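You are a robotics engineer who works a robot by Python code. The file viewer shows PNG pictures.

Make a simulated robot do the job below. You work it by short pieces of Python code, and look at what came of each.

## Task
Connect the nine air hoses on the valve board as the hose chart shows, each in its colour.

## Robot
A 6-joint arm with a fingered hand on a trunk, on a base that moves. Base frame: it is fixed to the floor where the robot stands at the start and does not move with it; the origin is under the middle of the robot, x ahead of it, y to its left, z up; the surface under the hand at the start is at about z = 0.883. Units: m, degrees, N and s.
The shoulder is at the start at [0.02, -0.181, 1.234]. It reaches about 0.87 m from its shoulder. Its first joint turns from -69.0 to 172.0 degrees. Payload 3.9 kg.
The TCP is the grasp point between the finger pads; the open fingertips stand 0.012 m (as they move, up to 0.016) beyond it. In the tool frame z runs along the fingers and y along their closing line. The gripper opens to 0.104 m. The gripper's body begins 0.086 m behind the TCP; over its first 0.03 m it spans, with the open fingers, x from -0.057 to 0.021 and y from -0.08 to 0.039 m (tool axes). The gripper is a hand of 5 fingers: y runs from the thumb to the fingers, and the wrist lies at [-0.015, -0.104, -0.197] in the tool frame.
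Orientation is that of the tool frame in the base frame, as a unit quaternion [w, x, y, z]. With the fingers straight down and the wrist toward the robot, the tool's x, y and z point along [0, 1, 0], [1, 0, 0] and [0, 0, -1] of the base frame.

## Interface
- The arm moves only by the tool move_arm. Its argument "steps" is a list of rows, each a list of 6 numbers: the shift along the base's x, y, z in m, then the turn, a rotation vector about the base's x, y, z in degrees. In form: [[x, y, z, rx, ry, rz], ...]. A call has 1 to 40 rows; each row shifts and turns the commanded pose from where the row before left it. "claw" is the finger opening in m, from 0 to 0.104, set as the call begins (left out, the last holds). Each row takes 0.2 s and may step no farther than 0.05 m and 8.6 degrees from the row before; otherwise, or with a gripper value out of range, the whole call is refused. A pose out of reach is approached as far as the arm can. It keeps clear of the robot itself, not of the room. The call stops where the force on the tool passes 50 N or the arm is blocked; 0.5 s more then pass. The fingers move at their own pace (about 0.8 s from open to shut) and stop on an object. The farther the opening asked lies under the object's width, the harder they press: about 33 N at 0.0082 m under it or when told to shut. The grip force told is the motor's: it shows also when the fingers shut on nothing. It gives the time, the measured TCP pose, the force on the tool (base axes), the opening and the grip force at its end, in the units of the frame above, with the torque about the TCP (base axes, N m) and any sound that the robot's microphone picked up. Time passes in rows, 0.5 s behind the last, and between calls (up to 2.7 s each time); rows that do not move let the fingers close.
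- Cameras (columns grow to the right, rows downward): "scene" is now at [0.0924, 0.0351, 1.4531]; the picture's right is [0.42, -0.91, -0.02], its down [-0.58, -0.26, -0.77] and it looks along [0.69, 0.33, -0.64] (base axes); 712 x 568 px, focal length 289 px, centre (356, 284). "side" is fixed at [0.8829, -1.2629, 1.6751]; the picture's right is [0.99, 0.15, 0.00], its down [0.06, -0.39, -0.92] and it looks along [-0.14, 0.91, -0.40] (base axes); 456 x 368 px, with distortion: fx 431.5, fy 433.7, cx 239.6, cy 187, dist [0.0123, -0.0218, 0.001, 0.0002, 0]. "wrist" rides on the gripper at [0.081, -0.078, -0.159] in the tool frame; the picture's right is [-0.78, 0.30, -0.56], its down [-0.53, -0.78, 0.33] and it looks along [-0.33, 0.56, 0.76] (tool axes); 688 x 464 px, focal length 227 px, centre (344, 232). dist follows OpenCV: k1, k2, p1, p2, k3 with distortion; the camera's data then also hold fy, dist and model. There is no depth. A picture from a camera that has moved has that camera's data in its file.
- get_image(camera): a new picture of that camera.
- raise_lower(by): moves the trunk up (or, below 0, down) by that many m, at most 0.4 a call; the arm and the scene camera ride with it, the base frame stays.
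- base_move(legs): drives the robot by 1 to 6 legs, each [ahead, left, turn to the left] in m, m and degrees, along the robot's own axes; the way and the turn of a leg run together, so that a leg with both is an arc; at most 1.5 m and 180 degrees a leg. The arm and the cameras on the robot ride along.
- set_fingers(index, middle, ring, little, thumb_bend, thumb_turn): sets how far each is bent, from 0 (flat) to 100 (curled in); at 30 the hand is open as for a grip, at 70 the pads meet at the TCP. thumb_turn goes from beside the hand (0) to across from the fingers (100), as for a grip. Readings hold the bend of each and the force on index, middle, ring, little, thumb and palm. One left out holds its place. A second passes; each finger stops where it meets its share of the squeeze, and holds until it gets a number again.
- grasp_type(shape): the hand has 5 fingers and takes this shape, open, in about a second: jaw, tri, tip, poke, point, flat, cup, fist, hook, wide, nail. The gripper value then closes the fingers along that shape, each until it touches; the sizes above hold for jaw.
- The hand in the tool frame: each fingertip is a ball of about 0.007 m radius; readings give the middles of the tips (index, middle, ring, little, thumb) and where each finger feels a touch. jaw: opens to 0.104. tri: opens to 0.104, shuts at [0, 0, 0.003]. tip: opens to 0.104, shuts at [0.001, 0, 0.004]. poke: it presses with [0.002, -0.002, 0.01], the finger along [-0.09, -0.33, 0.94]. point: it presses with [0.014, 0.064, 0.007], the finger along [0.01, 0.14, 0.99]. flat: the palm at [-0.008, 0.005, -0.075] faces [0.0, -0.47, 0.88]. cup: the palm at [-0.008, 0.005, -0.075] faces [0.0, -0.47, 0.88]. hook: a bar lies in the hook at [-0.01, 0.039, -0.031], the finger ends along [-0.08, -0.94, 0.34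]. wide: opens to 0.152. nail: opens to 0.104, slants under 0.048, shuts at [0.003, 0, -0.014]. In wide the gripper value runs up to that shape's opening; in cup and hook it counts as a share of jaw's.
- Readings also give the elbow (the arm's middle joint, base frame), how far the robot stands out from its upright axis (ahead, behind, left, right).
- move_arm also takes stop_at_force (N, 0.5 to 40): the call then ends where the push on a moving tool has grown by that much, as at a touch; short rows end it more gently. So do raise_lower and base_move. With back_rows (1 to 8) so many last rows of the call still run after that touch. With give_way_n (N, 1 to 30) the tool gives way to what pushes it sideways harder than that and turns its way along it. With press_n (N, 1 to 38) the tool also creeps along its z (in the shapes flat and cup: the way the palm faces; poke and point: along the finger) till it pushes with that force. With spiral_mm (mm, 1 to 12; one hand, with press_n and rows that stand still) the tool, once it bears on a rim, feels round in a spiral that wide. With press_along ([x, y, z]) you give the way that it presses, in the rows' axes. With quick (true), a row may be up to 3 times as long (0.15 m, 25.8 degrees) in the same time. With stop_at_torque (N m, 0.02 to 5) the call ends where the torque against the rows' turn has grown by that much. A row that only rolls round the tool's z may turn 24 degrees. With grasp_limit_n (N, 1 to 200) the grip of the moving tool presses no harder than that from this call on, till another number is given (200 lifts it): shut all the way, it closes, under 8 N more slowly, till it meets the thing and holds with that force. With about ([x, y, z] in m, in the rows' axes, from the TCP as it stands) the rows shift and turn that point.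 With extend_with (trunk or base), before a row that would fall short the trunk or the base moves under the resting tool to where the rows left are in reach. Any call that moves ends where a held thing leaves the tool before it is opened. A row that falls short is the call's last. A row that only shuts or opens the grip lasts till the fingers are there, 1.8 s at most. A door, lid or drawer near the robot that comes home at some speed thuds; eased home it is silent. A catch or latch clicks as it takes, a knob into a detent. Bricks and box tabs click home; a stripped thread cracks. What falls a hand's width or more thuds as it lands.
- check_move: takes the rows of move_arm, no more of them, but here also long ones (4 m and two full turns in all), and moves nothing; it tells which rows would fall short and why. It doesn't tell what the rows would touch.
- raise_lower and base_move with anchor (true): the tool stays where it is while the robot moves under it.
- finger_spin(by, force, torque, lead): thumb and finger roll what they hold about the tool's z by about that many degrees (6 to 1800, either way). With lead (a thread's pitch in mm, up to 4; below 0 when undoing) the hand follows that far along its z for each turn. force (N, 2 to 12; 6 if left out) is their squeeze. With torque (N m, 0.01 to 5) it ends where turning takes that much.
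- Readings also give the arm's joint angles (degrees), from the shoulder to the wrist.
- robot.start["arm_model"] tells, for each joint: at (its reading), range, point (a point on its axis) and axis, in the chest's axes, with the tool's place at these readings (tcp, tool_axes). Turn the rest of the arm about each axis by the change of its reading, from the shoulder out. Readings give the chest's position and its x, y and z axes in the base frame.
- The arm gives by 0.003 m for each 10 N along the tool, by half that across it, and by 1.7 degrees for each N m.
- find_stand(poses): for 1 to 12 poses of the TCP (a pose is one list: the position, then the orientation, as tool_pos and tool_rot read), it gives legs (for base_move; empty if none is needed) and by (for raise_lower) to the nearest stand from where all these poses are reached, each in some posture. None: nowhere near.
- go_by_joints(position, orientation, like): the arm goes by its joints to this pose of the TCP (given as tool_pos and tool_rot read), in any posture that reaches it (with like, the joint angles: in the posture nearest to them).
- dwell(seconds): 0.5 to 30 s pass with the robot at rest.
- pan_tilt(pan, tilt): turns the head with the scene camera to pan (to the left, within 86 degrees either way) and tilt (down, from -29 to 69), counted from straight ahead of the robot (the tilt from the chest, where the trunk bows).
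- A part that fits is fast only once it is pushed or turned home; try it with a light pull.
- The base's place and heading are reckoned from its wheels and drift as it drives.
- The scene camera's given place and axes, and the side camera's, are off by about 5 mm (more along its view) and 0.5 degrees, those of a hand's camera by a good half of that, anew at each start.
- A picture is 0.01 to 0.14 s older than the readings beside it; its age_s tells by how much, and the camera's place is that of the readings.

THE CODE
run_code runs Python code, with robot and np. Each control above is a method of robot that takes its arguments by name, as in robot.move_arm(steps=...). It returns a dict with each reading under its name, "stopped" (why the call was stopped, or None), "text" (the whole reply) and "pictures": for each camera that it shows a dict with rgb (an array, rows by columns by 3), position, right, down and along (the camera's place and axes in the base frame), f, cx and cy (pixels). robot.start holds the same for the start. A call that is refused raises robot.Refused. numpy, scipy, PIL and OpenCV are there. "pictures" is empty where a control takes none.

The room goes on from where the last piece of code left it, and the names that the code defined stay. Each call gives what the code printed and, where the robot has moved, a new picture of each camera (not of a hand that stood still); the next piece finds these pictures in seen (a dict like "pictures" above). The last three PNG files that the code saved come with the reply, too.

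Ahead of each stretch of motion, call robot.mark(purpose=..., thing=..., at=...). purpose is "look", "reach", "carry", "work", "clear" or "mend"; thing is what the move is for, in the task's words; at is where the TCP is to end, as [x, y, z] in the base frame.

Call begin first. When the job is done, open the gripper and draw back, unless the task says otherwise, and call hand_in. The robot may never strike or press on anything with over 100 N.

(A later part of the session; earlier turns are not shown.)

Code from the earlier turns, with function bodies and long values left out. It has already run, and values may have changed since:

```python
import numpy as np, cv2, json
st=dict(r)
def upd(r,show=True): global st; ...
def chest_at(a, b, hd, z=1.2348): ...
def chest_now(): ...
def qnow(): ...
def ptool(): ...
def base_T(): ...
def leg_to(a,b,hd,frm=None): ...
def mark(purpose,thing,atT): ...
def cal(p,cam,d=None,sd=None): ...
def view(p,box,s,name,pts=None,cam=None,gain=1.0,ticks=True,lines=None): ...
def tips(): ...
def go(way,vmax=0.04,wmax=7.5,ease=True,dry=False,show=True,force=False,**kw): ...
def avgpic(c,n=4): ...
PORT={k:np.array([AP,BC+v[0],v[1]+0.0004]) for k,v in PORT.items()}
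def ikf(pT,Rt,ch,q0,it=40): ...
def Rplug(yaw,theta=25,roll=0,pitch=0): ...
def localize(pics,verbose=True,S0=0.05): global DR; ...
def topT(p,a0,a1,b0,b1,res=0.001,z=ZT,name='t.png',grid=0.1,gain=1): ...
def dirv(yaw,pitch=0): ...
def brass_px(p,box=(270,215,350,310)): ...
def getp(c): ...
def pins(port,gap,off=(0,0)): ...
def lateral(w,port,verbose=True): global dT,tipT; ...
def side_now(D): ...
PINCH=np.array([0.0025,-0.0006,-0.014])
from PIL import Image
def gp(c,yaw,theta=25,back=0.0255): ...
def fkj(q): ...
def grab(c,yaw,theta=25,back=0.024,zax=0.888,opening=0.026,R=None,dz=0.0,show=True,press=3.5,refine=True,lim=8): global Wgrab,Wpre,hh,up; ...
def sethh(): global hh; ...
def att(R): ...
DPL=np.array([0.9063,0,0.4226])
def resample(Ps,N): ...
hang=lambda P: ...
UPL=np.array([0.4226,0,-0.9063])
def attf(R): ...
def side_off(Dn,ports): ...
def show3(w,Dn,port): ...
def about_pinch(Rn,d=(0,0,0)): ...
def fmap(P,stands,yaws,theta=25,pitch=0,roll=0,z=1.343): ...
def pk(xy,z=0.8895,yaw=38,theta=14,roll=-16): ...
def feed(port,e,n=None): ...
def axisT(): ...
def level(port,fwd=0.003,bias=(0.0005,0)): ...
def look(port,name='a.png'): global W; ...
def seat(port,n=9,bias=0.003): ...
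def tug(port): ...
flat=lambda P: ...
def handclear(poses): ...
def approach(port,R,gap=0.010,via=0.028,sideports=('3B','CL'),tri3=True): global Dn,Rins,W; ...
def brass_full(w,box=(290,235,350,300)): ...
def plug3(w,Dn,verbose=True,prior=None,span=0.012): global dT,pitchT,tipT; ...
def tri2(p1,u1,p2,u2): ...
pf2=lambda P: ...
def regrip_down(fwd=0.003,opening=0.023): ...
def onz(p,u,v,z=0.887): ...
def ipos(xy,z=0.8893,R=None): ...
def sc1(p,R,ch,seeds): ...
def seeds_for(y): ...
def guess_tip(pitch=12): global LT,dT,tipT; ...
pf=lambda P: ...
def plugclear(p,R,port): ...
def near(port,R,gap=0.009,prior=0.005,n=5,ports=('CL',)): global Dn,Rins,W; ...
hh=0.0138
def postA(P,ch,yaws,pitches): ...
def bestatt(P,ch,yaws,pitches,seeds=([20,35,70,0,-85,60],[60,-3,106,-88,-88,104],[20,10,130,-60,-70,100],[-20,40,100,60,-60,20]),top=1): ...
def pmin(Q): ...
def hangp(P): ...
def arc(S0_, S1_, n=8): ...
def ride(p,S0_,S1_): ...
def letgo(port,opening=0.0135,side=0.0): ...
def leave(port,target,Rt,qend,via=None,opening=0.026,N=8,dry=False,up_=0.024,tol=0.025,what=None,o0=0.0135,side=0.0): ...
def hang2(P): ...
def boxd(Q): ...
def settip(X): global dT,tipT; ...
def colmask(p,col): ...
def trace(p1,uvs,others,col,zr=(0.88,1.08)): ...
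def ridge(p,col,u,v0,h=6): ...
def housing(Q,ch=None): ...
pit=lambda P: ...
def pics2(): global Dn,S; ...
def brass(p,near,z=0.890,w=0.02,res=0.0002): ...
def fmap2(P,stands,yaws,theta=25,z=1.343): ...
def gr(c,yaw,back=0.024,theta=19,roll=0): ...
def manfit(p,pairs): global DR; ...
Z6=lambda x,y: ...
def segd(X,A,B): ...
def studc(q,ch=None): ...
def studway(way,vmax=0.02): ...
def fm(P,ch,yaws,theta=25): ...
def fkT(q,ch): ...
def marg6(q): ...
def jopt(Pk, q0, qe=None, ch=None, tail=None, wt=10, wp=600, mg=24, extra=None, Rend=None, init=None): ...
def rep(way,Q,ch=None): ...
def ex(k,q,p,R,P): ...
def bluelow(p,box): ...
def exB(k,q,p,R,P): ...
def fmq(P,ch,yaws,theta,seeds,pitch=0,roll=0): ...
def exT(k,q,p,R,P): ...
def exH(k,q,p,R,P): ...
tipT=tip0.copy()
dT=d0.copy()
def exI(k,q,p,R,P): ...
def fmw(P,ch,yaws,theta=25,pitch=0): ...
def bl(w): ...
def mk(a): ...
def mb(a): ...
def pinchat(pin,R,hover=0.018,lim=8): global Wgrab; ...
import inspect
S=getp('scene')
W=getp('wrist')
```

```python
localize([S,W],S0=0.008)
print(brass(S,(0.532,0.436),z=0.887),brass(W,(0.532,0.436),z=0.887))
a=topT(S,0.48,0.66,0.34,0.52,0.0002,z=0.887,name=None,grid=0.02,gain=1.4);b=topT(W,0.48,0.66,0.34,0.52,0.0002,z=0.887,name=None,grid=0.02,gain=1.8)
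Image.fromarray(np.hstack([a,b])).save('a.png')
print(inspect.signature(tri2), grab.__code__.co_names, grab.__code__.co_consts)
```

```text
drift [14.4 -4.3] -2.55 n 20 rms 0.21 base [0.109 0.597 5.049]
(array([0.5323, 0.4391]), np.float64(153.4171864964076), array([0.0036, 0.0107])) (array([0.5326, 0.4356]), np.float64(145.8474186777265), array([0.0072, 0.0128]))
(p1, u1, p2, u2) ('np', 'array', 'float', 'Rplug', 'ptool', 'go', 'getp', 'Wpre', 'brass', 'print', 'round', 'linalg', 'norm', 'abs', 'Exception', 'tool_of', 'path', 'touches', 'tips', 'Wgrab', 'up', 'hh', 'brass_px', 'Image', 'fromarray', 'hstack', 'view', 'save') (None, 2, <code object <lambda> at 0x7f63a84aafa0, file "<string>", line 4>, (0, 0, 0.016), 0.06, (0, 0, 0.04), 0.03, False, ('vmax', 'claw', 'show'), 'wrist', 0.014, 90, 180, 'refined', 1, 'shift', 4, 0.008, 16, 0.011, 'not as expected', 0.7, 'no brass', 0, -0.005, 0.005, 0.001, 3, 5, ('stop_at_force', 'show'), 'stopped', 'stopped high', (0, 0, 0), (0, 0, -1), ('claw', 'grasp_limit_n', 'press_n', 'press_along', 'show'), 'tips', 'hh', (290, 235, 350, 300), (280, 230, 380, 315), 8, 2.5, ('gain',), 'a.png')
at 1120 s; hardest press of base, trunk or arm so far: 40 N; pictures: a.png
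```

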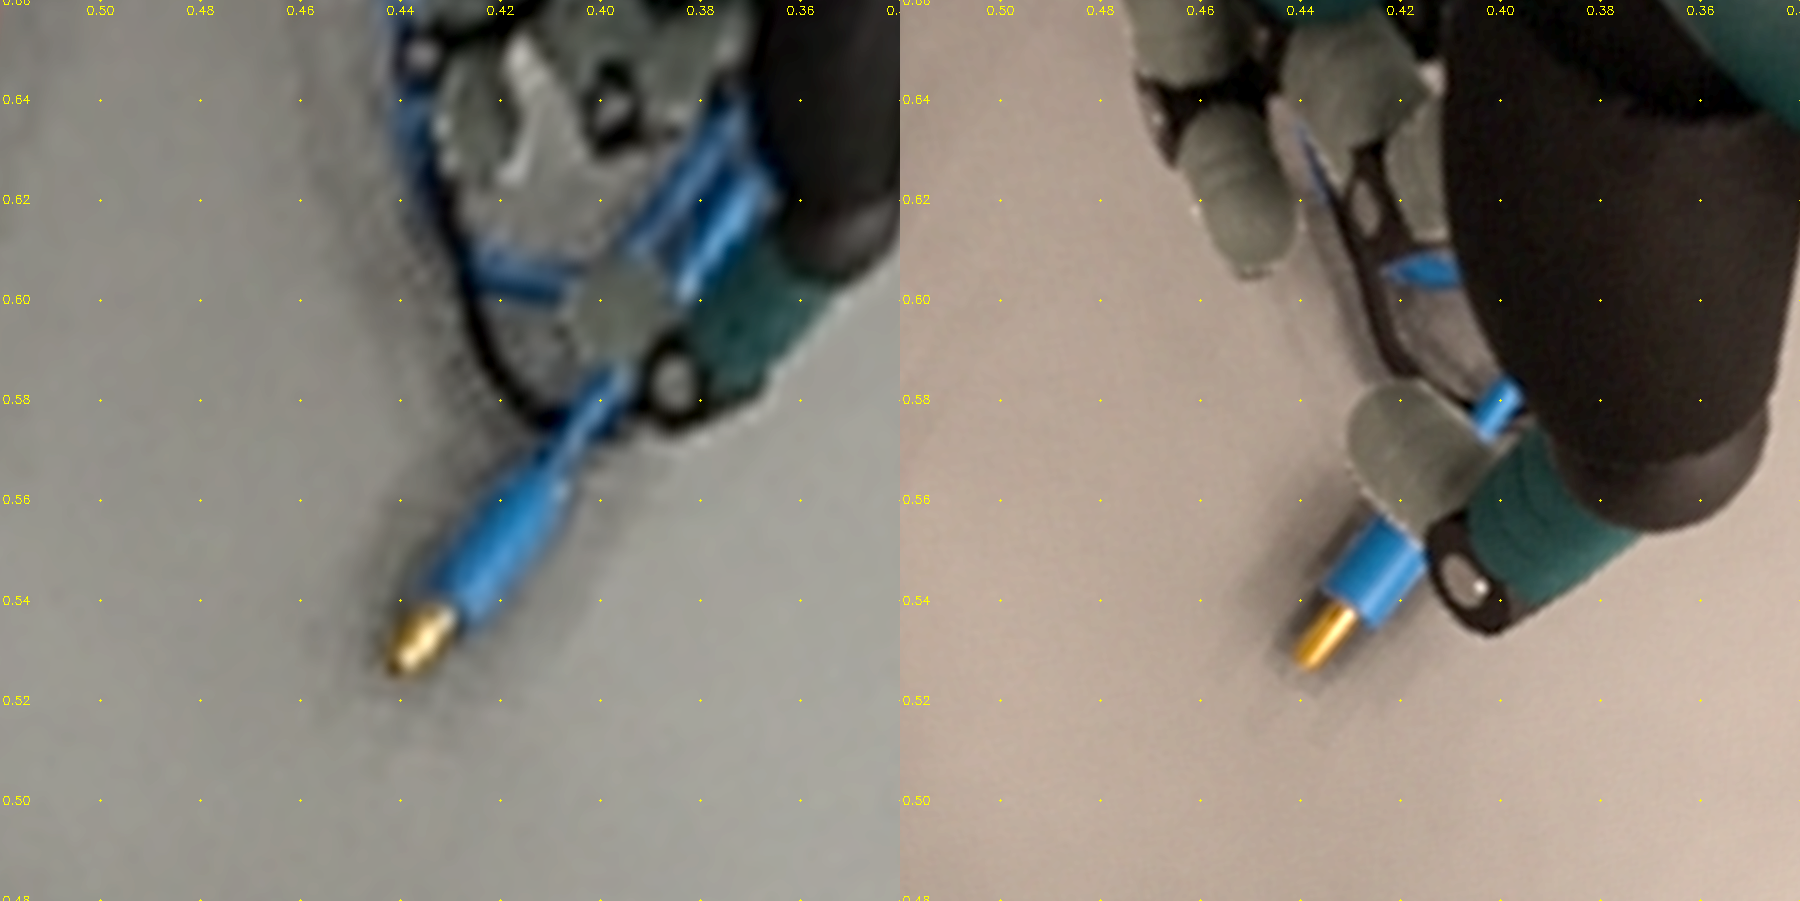

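```python
pg,Rg=gp((0.533,0.4357),143,back=0.026)
print(pg,go([(pg+[0,0,0.016],Rg,0.01),(pg,Rg)],dry=True))
mark('reach','free plug of the last blue hose',pg)
r=grab((0.533,0.4357),143,back=0.026,zax=0.887,opening=0.024)
Wgrab=getp('wrist')
```

```text
rows 9 err 0.0 qmin [ 11.  19.  89.  48. -93. -34.] qmax [ 14.  21. 109.  63. -91.  -5.] qend [ 14.  20.  89.  62. -91. -34.] step 4.0 elbow minz 1.04 wrist max a,b 0.566 0.315
    hand a<=0.648 (end 0.648) z>=0.885 b<=0.464 | cam a<=0.509
[0.5512 0.4227 0.8748] True
refined [0.5322 0.4363] 147.1 [0.0073 0.0127] shift [-0.0008  0.0006]
t 1123.1 stop None T [0.5502 0.4226 0.8751] F [-0.5447 -0.8907  0.9   ] M [0.0219 0.0046 0.01  ] gap 0.0226 gf 0.0 ff [0.0, 0.0, 0.1, 0.0, 0.0, 0.1] q [13.6, 20.4, 0.0, 89.9, 62.4, -91.2, -34.4]
{"joints allow a turn about the tool's z of": [140.0, -50.0], 'hardest press of base, trunk or arm so far': '40 N', 'stops so far': 1}
t 1125.4 stop None T [0.5494 0.4228 0.8741] F [-0.6669 -0.9619  4.    ] M [-0.0051 -0.0193 -0.03  ] gap 0.007 gf 8.2 ff [11.5, 0.0, 0.0, 0.0, 10.2, 0.1] q [13.6, 20.4, 0.0, 89.6, 62.5, -91.0, -34.6]
{'mean force': [0.62, -0.68, 3.14], 'touch': [[0.0034, 0.0067, -0.013], None, None, None, [0.0022, -0.0084, -0.0155]], "joints allow a turn about the tool's z of": [140.0, -50.0], 'hardest press of base, trunk or arm so far': '40 N', 'stops so far': 1}
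tips [[0.5558 0.4284 0.8878]
 [0.5451 0.4107 0.8883]] [[0.5553, 0.4268, 0.8874], None, None, None, [0.548, 0.4133, 0.8891]]
hh 0.0129 (array([313.4, 262. ]), np.float64(12.7), array([ 8.2, 16.8]))
at 1126 s; hardest press of base, trunk or arm so far: 40 N; pictures: scene, wrist, side, a.png
```

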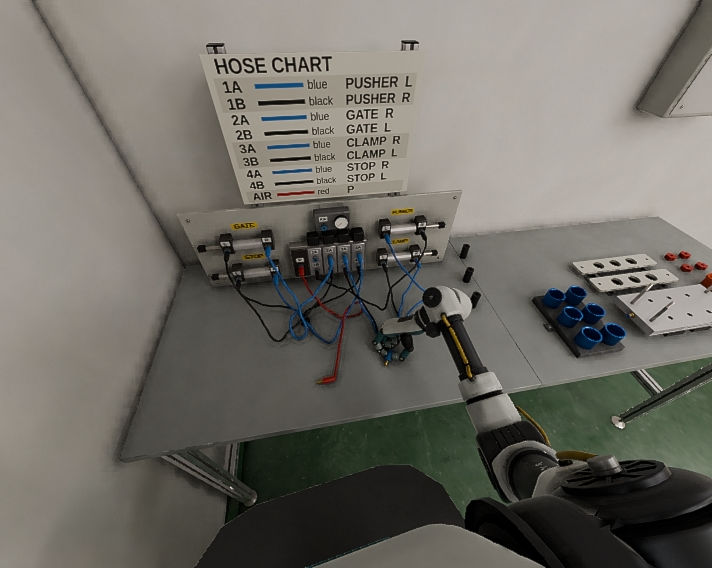

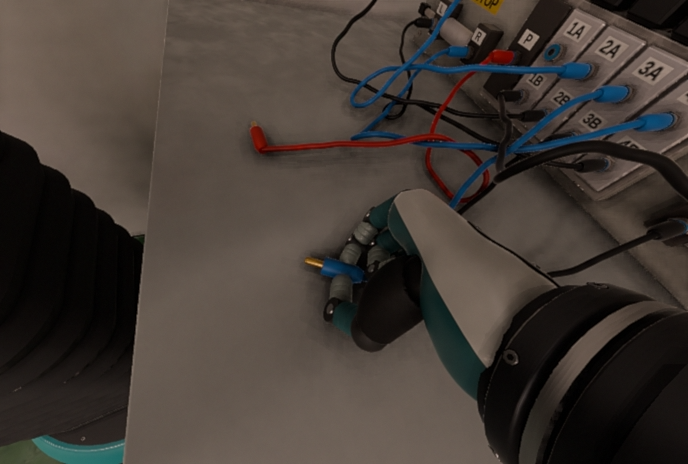

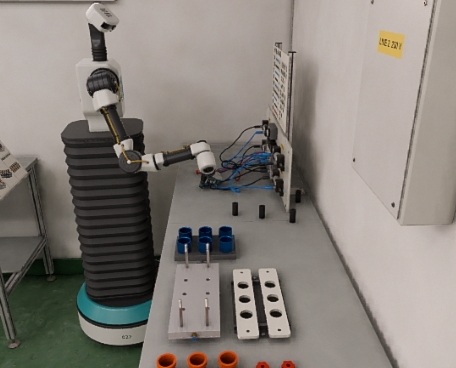

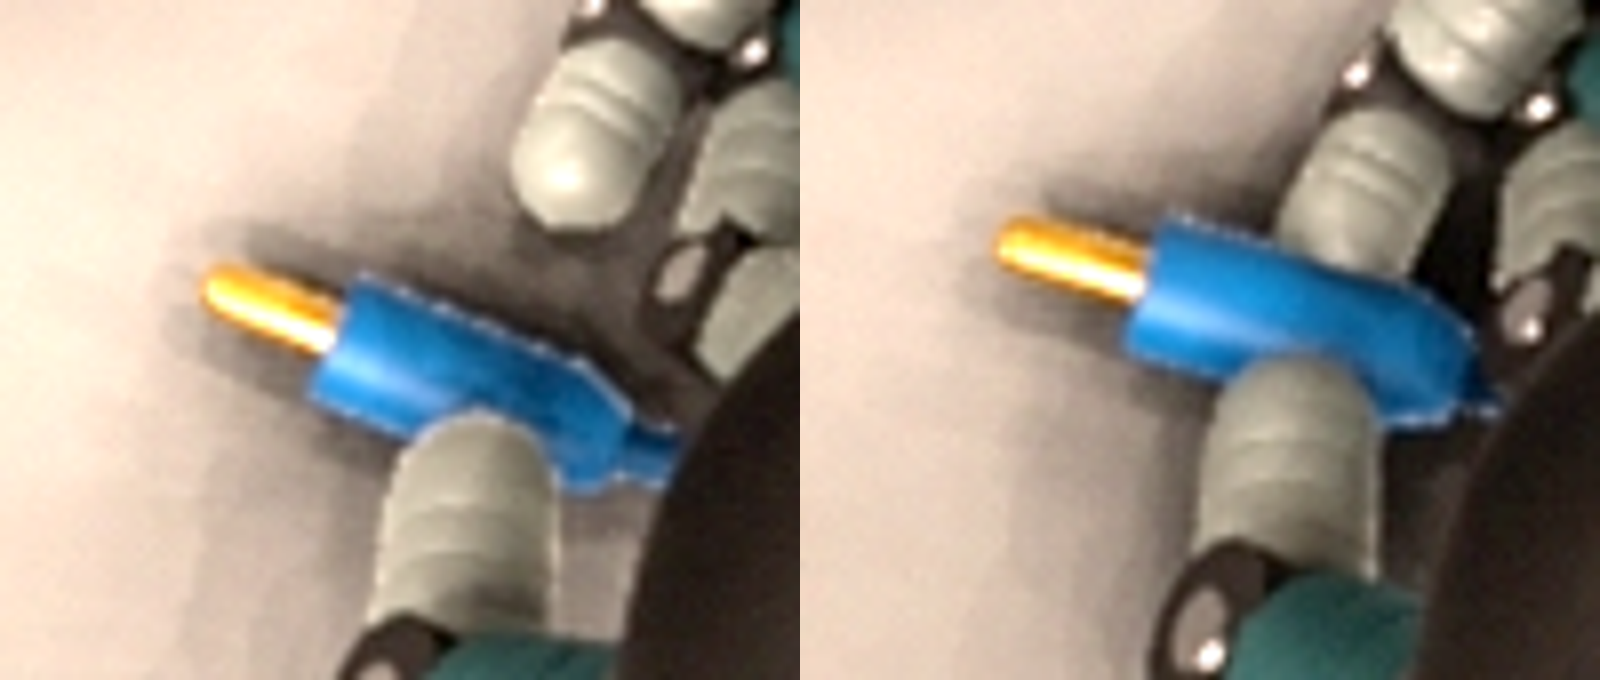

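```python
print(PORT['PL'],PORT['1A'],PORT['AIR'],PORT['P'],PORT['2A'],PORT['1B'])
sethh();lateral(Wgrab,'1A');print(hh,np.degrees(np.arctan2((Rplug(0)@dT)[1],(Rplug(0)@dT)[0])))
```

```text
[0.8429 0.3655 1.0493] [0.8438 0.5795 0.9893] [0.8437 0.5457 1.0993] [0.844  0.6255 0.9643] [0.8436 0.5355 0.9893] [0.8438 0.5795 0.9393]
tip-port mm [-322.7 -144.1 -101. ] yaw,pitch [152.   0.] tipT [ 0.0331 -0.0065 -0.0002] [ 8.3 16.8]
0.014103629590327344 8.726493685981712
at 1126 s; hardest press of base, trunk or arm so far: 40 N; pictures: none, as the robot has not moved
```

```python
Rins=Rplug(-8.7,roll=6)
ch=chest_now();S5=(0.085,0.66,28);ch5=chest_at(*S5,z=ch[0][2])
print(qnow())
for P in [(0.60,0.44,0.99),(0.62,0.46,1.0),(0.64,0.48,1.01),(0.60,0.48,1.01),(0.58,0.46,1.01)]:
    for y in (90,70,50,30,10):
        sd=[[14,20,90,62,-91,-34+(143-y)],[20,35,70,0,-85,110-y*0.8],[0,40,100,40,-70,60]]
        print(P,y,fmq(P,ch,[y],25,sd),fmq(P,ch5,[y],25,sd))
for gap in (0.03,0.0,-0.016):
  for roll in (0,6,12):
    R=Rplug(-8.7,roll=roll);p=PORT['1A']+[-gap,0,0]-R@tipT
    print(gap,roll,sc1(p,R,ch5,[[20,35,70,0,-85,110],[0,40,100,40,-70,60]]))
```

```text
[ 13.6  20.4  89.6  62.5 -91.  -34.6]
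(0.6, 0.44, 0.99) 90 [(26, [7, 12, 118, 27, -82, 23])] ['.']
(0.6, 0.44, 0.99) 70 [(-6, [5, 0, 120, 3, -82, 34])] ['.']
(0.6, 0.44, 0.99) 50 [(-15, [5, -13, 117, -21, -78, 46])] ['.']
(0.6, 0.44, 0.99) 30 [(-15, [6, -22, 110, -43, -76, 63])] [(15, [-22, 41, 128, -5, -91, 117])]
(0.6, 0.44, 0.99) 10 ['.'] [(8, [-7, 23, 121, -21, -106, 114])]
(0.62, 0.46, 1.0) 90 [(17, [12, 7, 115, 22, -85, 21])] ['.']
(0.62, 0.46, 1.0) 70 [(-15, [10, -5, 116, -1, -83, 32])] ['.']
(0.62, 0.46, 1.0) 50 [(-15, [9, -16, 113, -25, -78, 45])] ['.']
(0.62, 0.46, 1.0) 30 ['.'] [(18, [-12, 32, 125, -9, -95, 107])]
(0.62, 0.46, 1.0) 10 ['.'] [(8, [0, 19, 117, -25, -107, 108])]
(0.64, 0.48, 1.01) 90 [(2, [17, 2, 111, 18, -87, 20])] ['.']
(0.64, 0.48, 1.01) 70 [(-15, [14, -9, 112, -5, -83, 31])] ['.']
(0.64, 0.48, 1.01) 50 [(-15, [13, -19, 109, -28, -78, 46])] [(17, [-18, 49, 127, 7, -79, 105])]
(0.64, 0.48, 1.01) 30 ['.'] [(18, [-4, 26, 121, -13, -97, 99])]
(0.64, 0.48, 1.01) 10 ['.'] [(8, [6, 15, 113, -29, -107, 105])]
(0.6, 0.48, 1.01) 90 [(0, [11, 2, 119, 18, -89, 20])] ['.']
(0.6, 0.48, 1.01) 70 [(-15, [9, -11, 120, -7, -85, 29])] ['.']
(0.6, 0.48, 1.01) 50 ['.'] [(10, [-30, 58, 134, 4, -77, 118])]
(0.6, 0.48, 1.01) 30 ['.'] [(15, [-10, 24, 128, -16, -99, 100])]
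(0.6, 0.48, 1.01) 10 ['.'] [(6, [0, 12, 120, -32, -108, 104])]
(0.58, 0.46, 1.01) 90 [(19, [7, 7, 124, 22, -88, 23])] ['.']
(0.58, 0.46, 1.01) 70 [(-15, [5, -7, 125, -3, -86, 31])] ['.']
(0.58, 0.46, 1.01) 50 [(-15, [4, -21, 121, -27, -80, 40])] ['.']
(0.58, 0.46, 1.01) 30 ['.'] [(10, [-18, 33, 133, -11, -98, 109])]
(0.58, 0.46, 1.01) 10 ['.'] [(5, [-5, 17, 125, -28, -110, 107])]
0.03 0 (np.float64(19.039351224895157), array([ 42.2135,   3.3124,  50.8009, -41.1424, -95.9606, 129.4355]))
0.03 6 (np.float64(18.67846063078788), array([ 40.4433,   4.5881,  56.4178, -35.1458, -96.3215, 129.1032]))
0.03 12 (np.float64(18.351518087017055), array([ 38.7278,   6.0933,  61.5682, -28.8297, -96.6485, 129.3361]))
0.0 0 (np.float64(16.968523448021983), array([ 49.6402,   4.3951,  36.9685, -40.5674, -90.3648, 132.7892]))
0.0 6 (np.float64(23.951467744240404), array([ 47.207 ,   5.61  ,  43.9515, -34.5968, -90.9841, 131.4678]))
0.0 12 (np.float64(23.513096463958263), array([ 45.0531,   7.0305,  50.0194, -28.3526, -91.4869, 130.872 ]))
-0.016 0 (np.float64(6.327894445748463), array([ 55.1299,   4.9053,  26.3279, -40.7702, -86.0088, 135.6524]))
-0.016 6 (np.float64(15.267746341071437), array([ 51.7626,   6.0795,  35.2677, -34.6841, -87.1936, 133.287 ]))
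-0.016 12 (np.float64(22.38504040651705), array([ 49.1125,   7.45  ,  42.385 , -28.4085, -87.9975, 132.006 ]))
at 1126 s; hardest press of base, trunk or arm so far: 40 N; pictures: none, as the robot has not moved
```

```python
p0=ptool();ch=chest_now()
Pk=[p0+[0,-0.001,0.022],p0+[0.003,-0.008,0.06],p0+[0.012,-0.02,0.10],p0+[0.025,-0.035,0.13],p0+[0.04,-0.045,0.145]]
tail=[(dirv(141,0),3),(dirv(130,0),2),(dirv(112,0),1),(dirv(92,0),1),(dirv(72,0),3)]
way,Q=jopt(Pk,qnow(),[5,10,115,10,-82,35],ch,tail=tail,extra=exI,mg=20)
rep(way,Q);print(go(way,dry=True))
ride(way[-1][0],base_T(),S5)
```

```text
[0.549 0.422 0.895] axis yaw,pitch [139.  -0.] z [-0.35  0.23 -0.91] [ 13.  20.  95.  59. -93. -25.] m 22 body 0.13 stud 0.55 hand a 0.646
[0.552 0.415 0.933] axis yaw,pitch [129.  -1.] z [-0.36  0.24 -0.9 ] [ 12.  22. 103.  55. -95. -10.] m 20 body 0.14 stud 0.56 hand a 0.646
[0.562 0.403 0.973] axis yaw,pitch [114.  -2.] z [-0.32  0.29 -0.9 ] [ 12.  24. 111.  50. -95.   9.] m 20 body 0.152 stud 0.55 hand a 0.642
[0.575 0.388 1.004] axis yaw,pitch [94. -2.] z [-0.24  0.37 -0.9 ] [ 12.  26. 116.  42. -95.  29.] m 20 body 0.16 stud 0.54 hand a 0.646
[0.589 0.378 1.019] axis yaw,pitch [73.  1.] z [-0.1   0.48 -0.87] [ 11.  25. 119.  34. -95.  49.] m 20 body 0.156 stud 0.55 hand a 0.653
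rows 12 err 0.0 qmin [ 11.  20.  91.  34. -95. -31.] qmax [ 13.  26. 119.  61. -92.  49.] qend [ 11.  25. 119.  34. -95.  49.] step 10.0 elbow minz 1.047 wrist max a,b 0.563 0.299
    hand a<=0.653 (end 0.653) z>=0.891 b<=0.464 | cam a<=0.575
True
[0.11 0.61 7.92] [0.598 0.41  1.019]
[ 0.11  0.61 10.79] [0.605 0.443 1.019]
[ 0.1   0.62 13.66] [0.611 0.477 1.019]
[ 0.1   0.63 16.52] [0.615 0.51  1.019]
[ 0.1   0.64 19.39] [0.617 0.544 1.019]
[ 0.09  0.65 22.26] [0.617 0.578 1.019]
[ 0.09  0.65 25.13] [0.616 0.612 1.019]
[ 0.08  0.66 28.  ] [0.613 0.645 1.019]
at 1126 s; hardest press of base, trunk or arm so far: 40 N; pictures: scene, wrist, side
```

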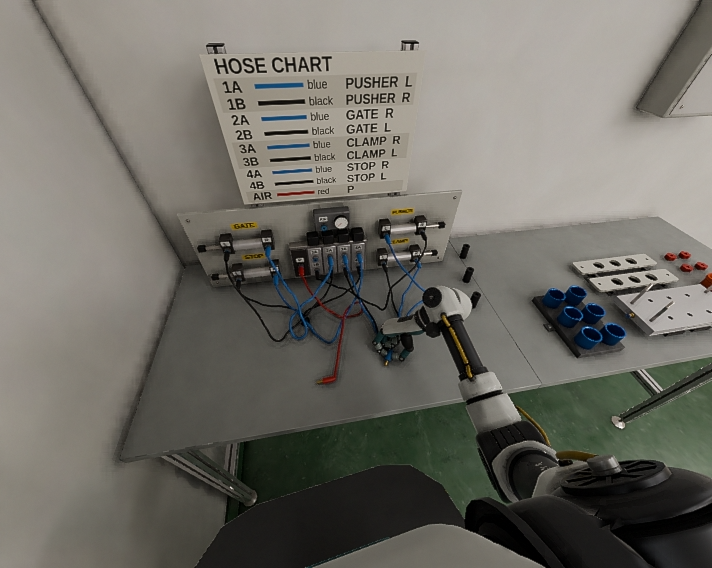

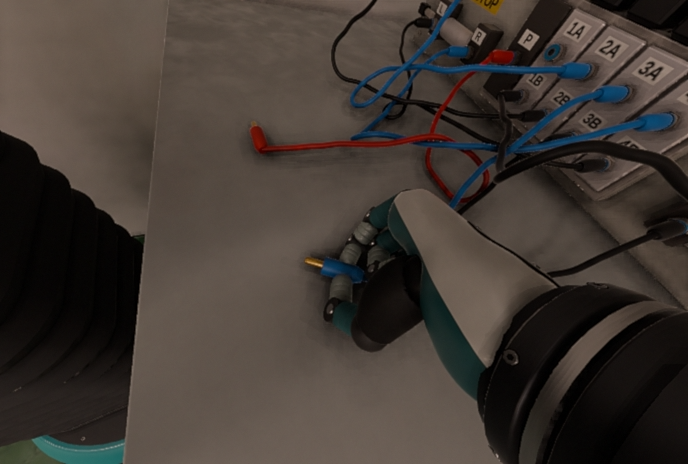

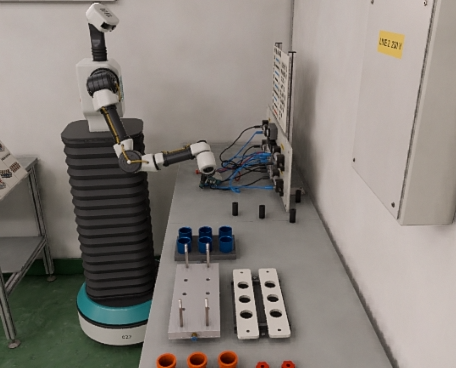

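```python
Pk=[p0+[0,-0.001,0.022],p0+[0.002,-0.008,0.06],p0+[0.008,-0.022,0.10],p0+[0.016,-0.04,0.13],p0+[0.024,-0.056,0.145],p0+[0.03,-0.066,0.15]]
tail=[(dirv(141,0),3),(dirv(130,0),2),(dirv(112,0),1),(dirv(92,0),1),(dirv(74,0),1),(dirv(58,0),3)]
way,Q=jopt(Pk,qnow(),[5,20,115,15,-90,60],ch,tail=tail,extra=exI,mg=20)
rep(way,Q);ride(way[-1][0],base_T(),S5)
if go(way,dry=True):
    mark('carry','last blue hose to 1A',pins('1A',0.02))
    r=go(way,vmax=0.035);print(r.get('touch'))
```

```text
[0.549 0.422 0.895] axis yaw,pitch [139.  -0.] z [-0.35  0.24 -0.91] [ 13.  21.  95.  59. -93. -25.] m 22 body 0.131 stud 0.55 hand a 0.646
[0.551 0.415 0.933] axis yaw,pitch [129.  -0.] z [-0.36  0.25 -0.9 ] [ 12.  22. 103.  56. -94. -10.] m 21 body 0.141 stud 0.56 hand a 0.645
[0.557 0.401 0.973] axis yaw,pitch [114.  -2.] z [-0.33  0.29 -0.9 ] [ 11.  25. 112.  51. -95.   9.] m 20 body 0.157 stud 0.55 hand a 0.639
[0.566 0.383 1.003] axis yaw,pitch [96. -3.] z [-0.25  0.36 -0.9 ] [ 10.  28. 118.  45. -95.  29.] m 20 body 0.171 stud 0.54 hand a 0.637
[0.573 0.367 1.019] axis yaw,pitch [77. -2.] z [-0.14  0.44 -0.89] [  9.  29. 121.  37. -95.  47.] m 20 body 0.176 stud 0.53 hand a 0.64
[0.579 0.357 1.024] axis yaw,pitch [59.  1.] z [ 0.    0.51 -0.86] [  7.  28. 123.  30. -95.  65.] m 20 body 0.172 stud 0.54 hand a 0.634
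[0.11 0.61 7.92] [0.589 0.389 1.024]
[ 0.11  0.61 10.79] [0.597 0.422 1.024]
[ 0.1   0.62 13.66] [0.604 0.455 1.024]
[ 0.1   0.63 16.52] [0.609 0.488 1.024]
[ 0.1   0.64 19.39] [0.612 0.521 1.024]
[ 0.09  0.65 22.26] [0.614 0.555 1.024]
[ 0.09  0.65 25.13] [0.614 0.588 1.024]
[ 0.08  0.66 28.  ] [0.612 0.622 1.024]
rows 14 err 0.0 qmin [  7.  20.  91.  30. -95. -31.] qmax [ 13.  29. 123.  61. -91.  65.] qend [  7.  28. 123.  30. -95.  65.] step 10.0 elbow minz 1.047 wrist max a,b 0.562 0.296
    hand a<=0.646 (end 0.634) z>=0.891 b<=0.464 | cam a<=0.573
rows 14 err 0.0 qmin [  7.  20.  91.  30. -95. -31.] qmax [ 13.  29. 123.  61. -91.  65.] qend [  7.  28. 123.  30. -95.  65.] step 10.0 elbow minz 1.047 wrist max a,b 0.562 0.296
    hand a<=0.646 (end 0.634) z>=0.891 b<=0.464 | cam a<=0.573
t 1129.3 stop None T [0.5773 0.3559 1.0244] F [-1.0025  1.298   0.7   ] M [-0.0168  0.0148  0.08  ] gap 0.0063 gf 8.0 ff [8.3, 0.1, 0.0, 0.0, 10.9, 0.1] q [7.0, 28.7, 0.0, 123.6, 30.1, -95.6, 65.3]
{'touch': [[0.0026, 0.0044, -0.0134], None, None, None, [0.0045, -0.0078, -0.0132]], "joints allow a turn about the tool's z of": [20.0, -140.0], 'hardest press of base, trunk or arm so far': '40 N', 'stops so far': 1}
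[[0.0026, 0.0044, -0.0134], None, None, None, [0.0045, -0.0078, -0.0132]]
at 1130 s; hardest press of base, trunk or arm so far: 40 N; pictures: scene, wrist, side
```

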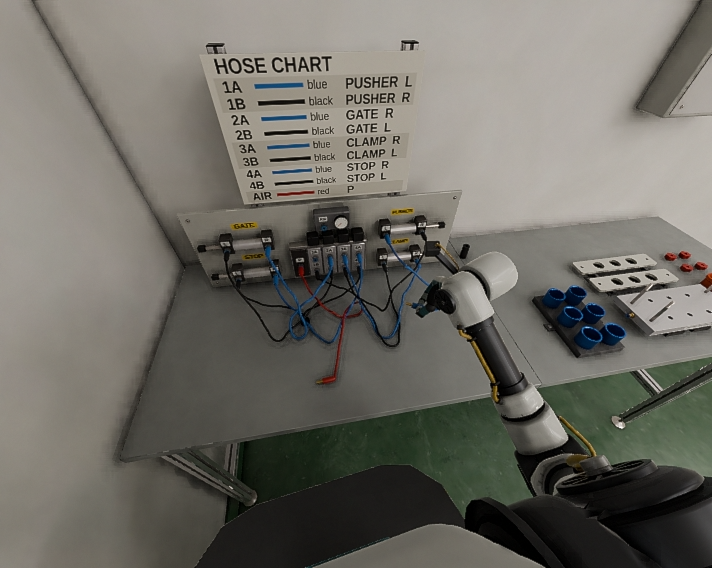

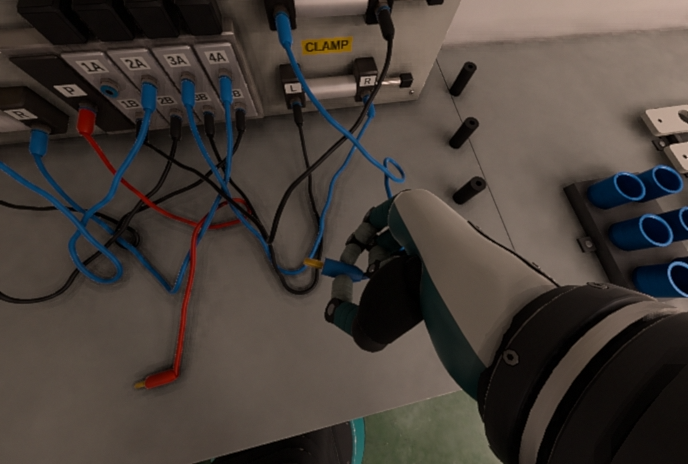

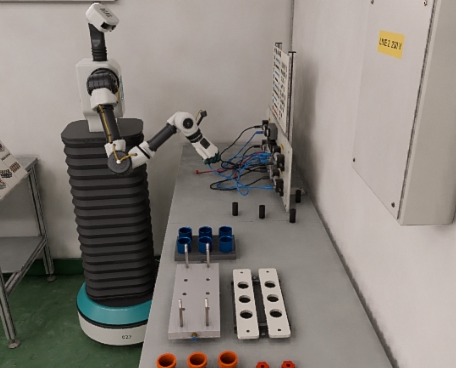

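```python
W=cal(avgpic('wrist',3),'wrist');S=cal(avgpic('scene',3),'scene');Dn=side_now(avgpic('side',4))
view(W,(260,0,460,300),4,'a.png',gain=2.0)
view(S,(360,210,480,350),8,'b.png',gain=1.5)
view(Dn,(180,100,300,220),8,'c.png',gain=1.3);print(brass_px(W,(290,235,350,300)))
```

```text
(array([314.6, 262.5]), np.float64(15.4), array([ 7.8, 18.1]))
at 1139 s; hardest press of base, trunk or arm so far: 40 N; pictures: a.png, b.png, c.png
```

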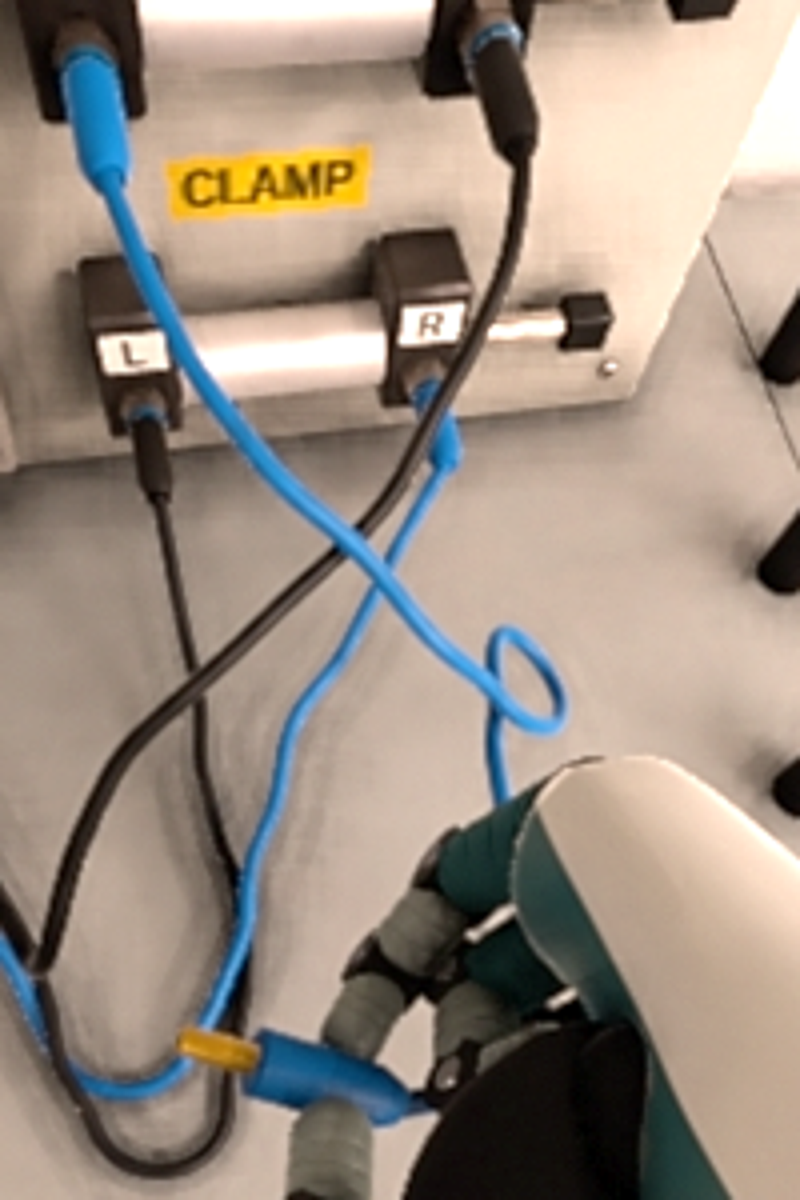

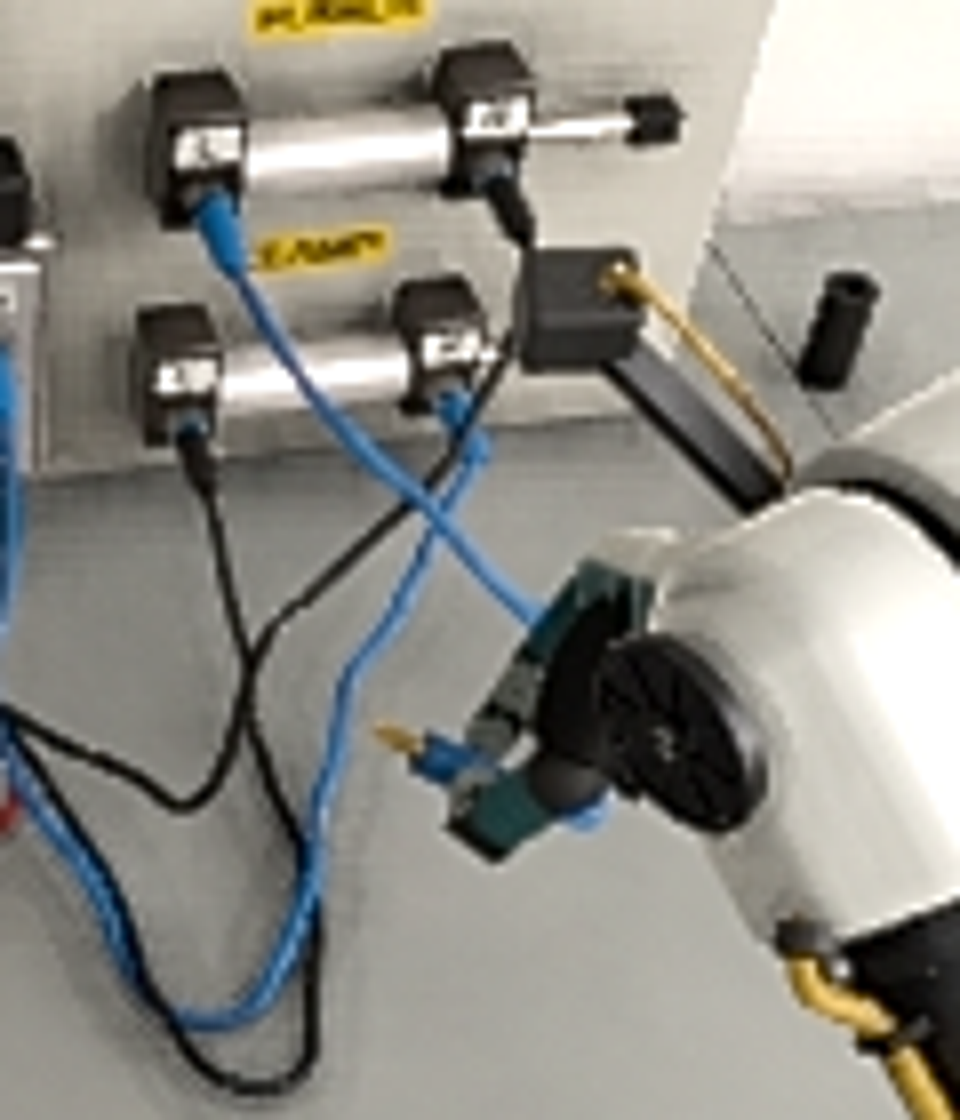

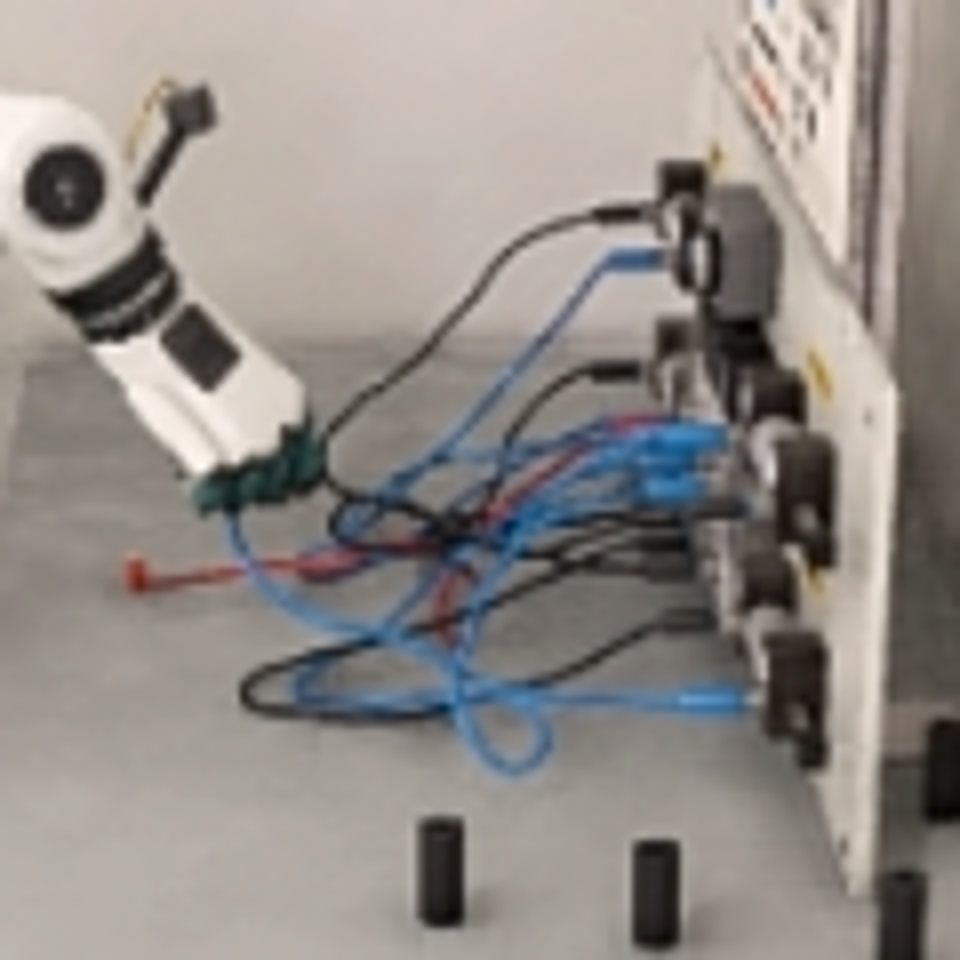

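```python
mark('carry','last blue hose to 1A',pins('1A',0.02))
r=upd(robot.base_move(legs=[leg_to(*S5)]));print(r.get('touch'))
S=cal(avgpic('scene',2),'scene');W=cal(avgpic('wrist',2),'wrist');localize([S,W],S0=0.02)
print(brass_px(W,(290,235,350,300)),ptool())
```

```text
t 1141.3 stop None T [0.6125 0.6217 1.0243] F [0.1731 0.2647 0.    ] M [-0.0071  0.0122  0.01  ] gap 0.0055 gf 8.5 ff [8.4, 0.0, 0.0, 0.0, 8.3, 0.1] q [7.1, 28.7, 0.0, 123.5, 30.2, -95.5, 65.2]
{'touch': [[0.0027, 0.0053, -0.0128], None, None, None, [0.002, -0.0079, -0.0142]], 'hardest press of base, trunk or arm so far': '40 N', 'stops so far': 1}
[[0.0027, 0.0053, -0.0128], None, None, None, [0.002, -0.0079, -0.0142]]
drift [ 7.5 -3.3] -3.05 n 21 rms 0.1 base [ 0.088  0.664 27.647]
(array([313.9, 259.5]), np.float64(21.7), array([ 6.5, 18.1])) [0.6114 0.6188 1.0243]
at 1142 s; hardest press of base, trunk or arm so far: 40 N; pictures: scene, wrist, side
```

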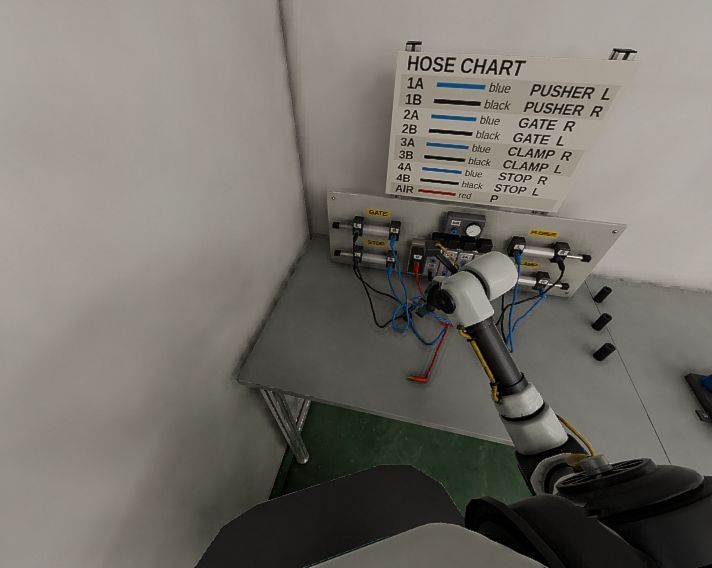

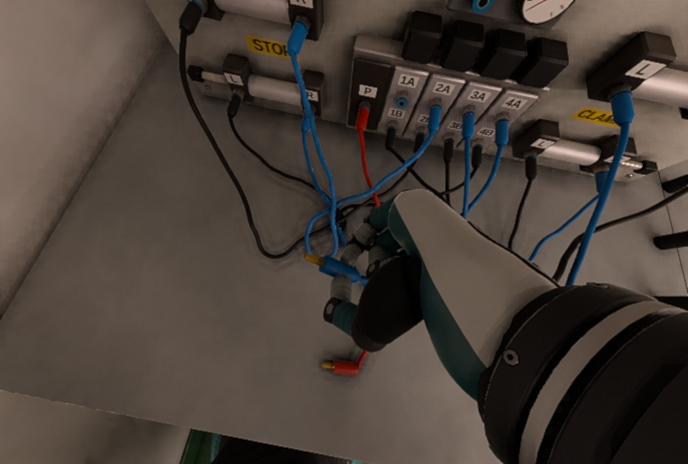

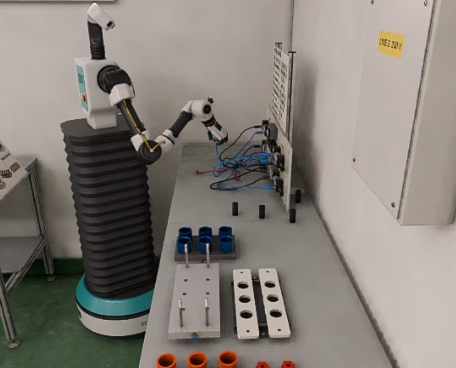

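```python
Dn=side_now(avgpic('side',4))
view(Dn,(180,90,300,210),8,'c.png',gain=1.3);view(W,(280,225,380,305),9,'b.png',gain=2.5)
sethh();lateral(W,'1A');v=Rplug(0)@dT;yin=np.degrees(np.arctan2(v[1],v[0]));print('in-hand yaw',yin,'hh',hh)
X=plug3(W,Dn);print(X,tipT,dT)
```

```text
tip-port mm [-226.7   69.1   49.5] yaw,pitch [79.7  1.2] tipT [ 0.0333 -0.0026  0.0009] [ 6.5 18.1]
in-hand yaw -1.1702070065869836 hh 0.013232921300595075
brass(tool) [ 0.0258 -0.0032 -0.0038] L 0.0255 q 2.9 in-hand pitch 3.3 world yaw,pitch [81.9  5.3]
[0.6165 0.6473 1.0403] [ 0.0328 -0.0035 -0.001 ] [ 0.9294 -0.0376  0.3672]
at 1142 s; hardest press of base, trunk or arm so far: 40 N; pictures: c.png, b.png
```

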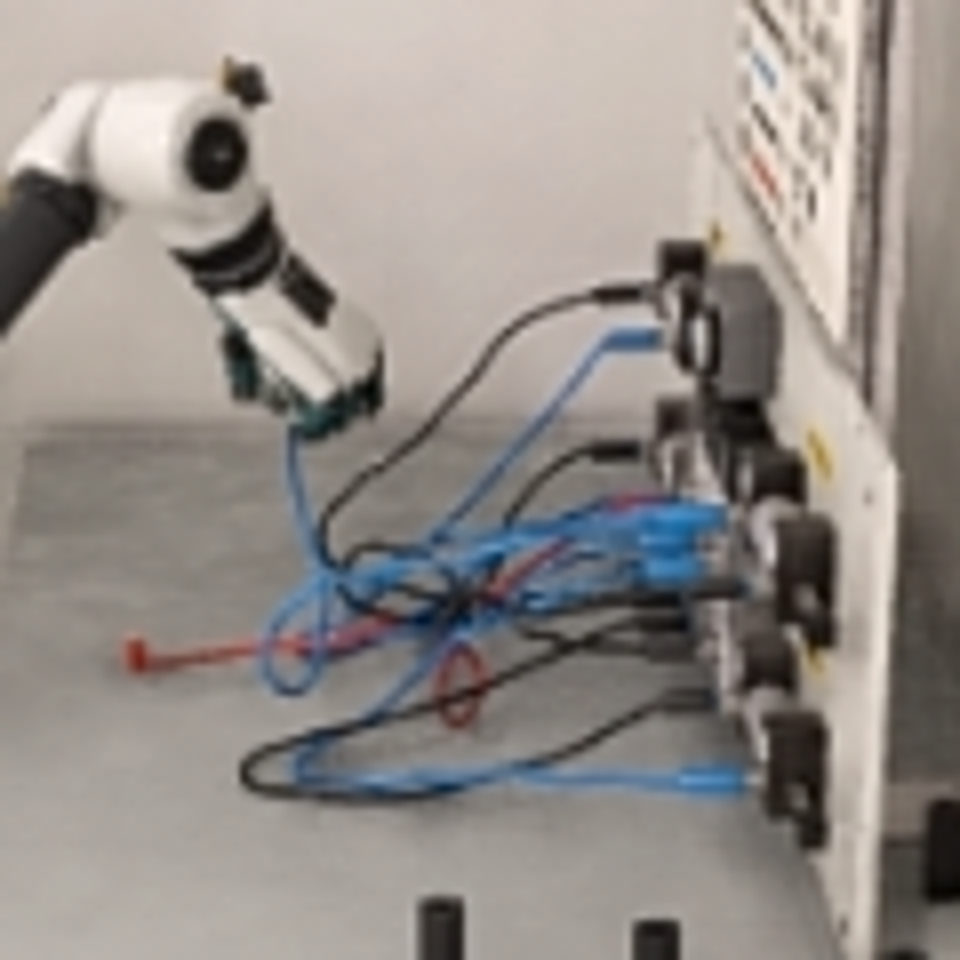

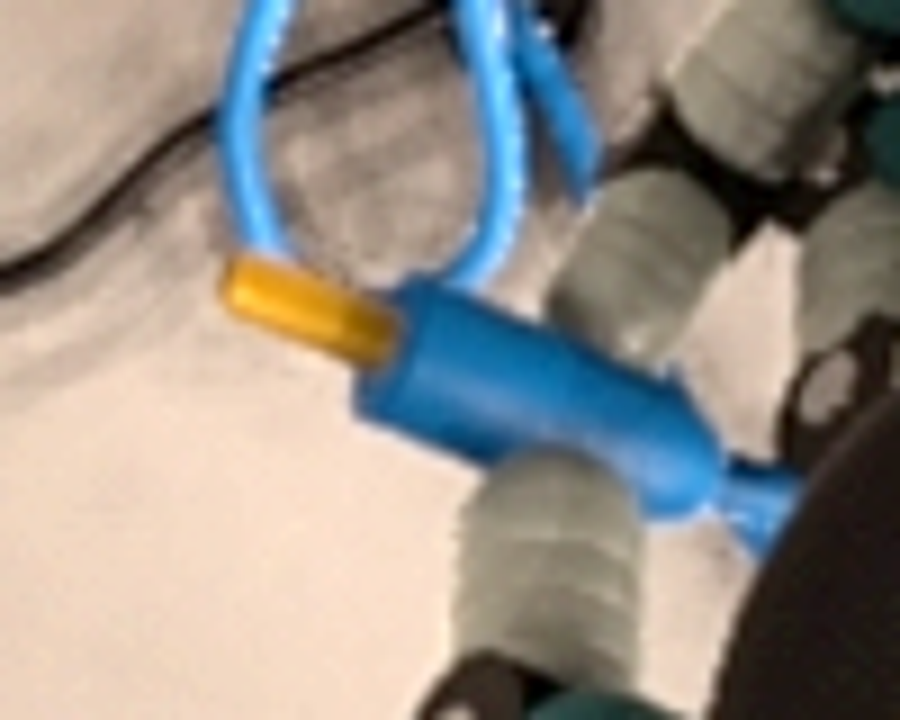

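```python
ch=chest_now();Rins=Rplug(0,roll=8)
tipT=PINCH+Rplug(0).T@(dirv(0,10)*0.033);print(tipT,PINCH,UPL,DPL)
p0=ptool();pe=pins('1A',0.022);print(pe)
qe=ikf(pe,Rins,ch,[40,5,56,-35,-96,129])[0];print(qe)
Pk=[p0+[0.02,-0.003,0.003],p0+[0.055,-0.010,0.004],p0+[0.095,-0.02,0.0],pe+[-0.045,0.005,0.03],pe+[-0.018,0,0.011],pe]
tail=[(dirv(68,0),1),(dirv(50,0),1),(dirv(30,0),1),(dirv(14,0),1),(dirv(4,0),2),None]
way,Q=jopt(Pk,qnow(),qe,ch,tail=tail,extra=exB,mg=20,Rend=Rins)
rep(way,Q);print(go(way,dry=True))
for k in ('2A','P','3A'): print(k,plugclear(pins('1A',-0.016),Rins,k))
```

```text
[ 0.0344 -0.0006 -0.0055] [ 0.0025 -0.0006 -0.014 ] [ 0.4226  0.     -0.9063] [0.9063 0.     0.4226]
[0.793  0.5816 0.9699]
[ 39.9221   5.6888  57.5734 -31.8368 -90.251  121.8179]
[0.634 0.616 1.026] axis yaw,pitch [68.  4.] z [-0.11  0.56 -0.82] [  9.  27. 121.  26. -96.  77.] m 19 body 0.167 stud 0.63 hand a 0.696
[0.668 0.609 1.027] axis yaw,pitch [52.  6.] z [ 0.02  0.62 -0.78] [ 13.  25. 115.  21. -96.  88.] m 19 body 0.156 stud 0.65 hand a 0.718
[0.708 0.599 1.023] axis yaw,pitch [36.  6.] z [ 0.17  0.63 -0.76] [ 18.  22. 106.  13. -97.  99.] m 18 body 0.139 stud 0.67 hand a 0.74
[0.749 0.586 0.999] axis yaw,pitch [18.  3.] z [ 0.32  0.53 -0.78] [ 25.  16.  92.   0. -96. 109.] m 19 body 0.118 stud 0.71 hand a 0.763
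[0.775 0.581 0.98 ] axis yaw,pitch [6. 1.] z [ 0.4   0.35 -0.85] [ 33.  10.  76. -15. -94. 116.] m 21 body 0.107 stud 0.75 hand a 0.783
[0.793 0.582 0.97 ] axis yaw,pitch [0. 0.] z [ 0.42  0.13 -0.9 ] [ 40.   6.  58. -32. -90. 122.] m 25 body 0.11 stud 0.79 hand a 0.799
rows 14 err 0.0 qmin [  8.   6.  58. -32. -96.  67.] qmax [ 40.  28. 122.  29. -90. 122.] qend [ 40.   6.  58. -32. -90. 122.] step 9.0 elbow minz 1.056 wrist max a,b 0.696 0.661
    hand a<=0.799 (end 0.799) z>=0.975 b<=0.631 | cam a<=0.815
True
2A 0.019210891891029504
P 0.02044386752347491
3A 0.02064553621805424
at 1142 s; hardest press of base, trunk or arm so far: 40 N; pictures: scene, wrist, side
```

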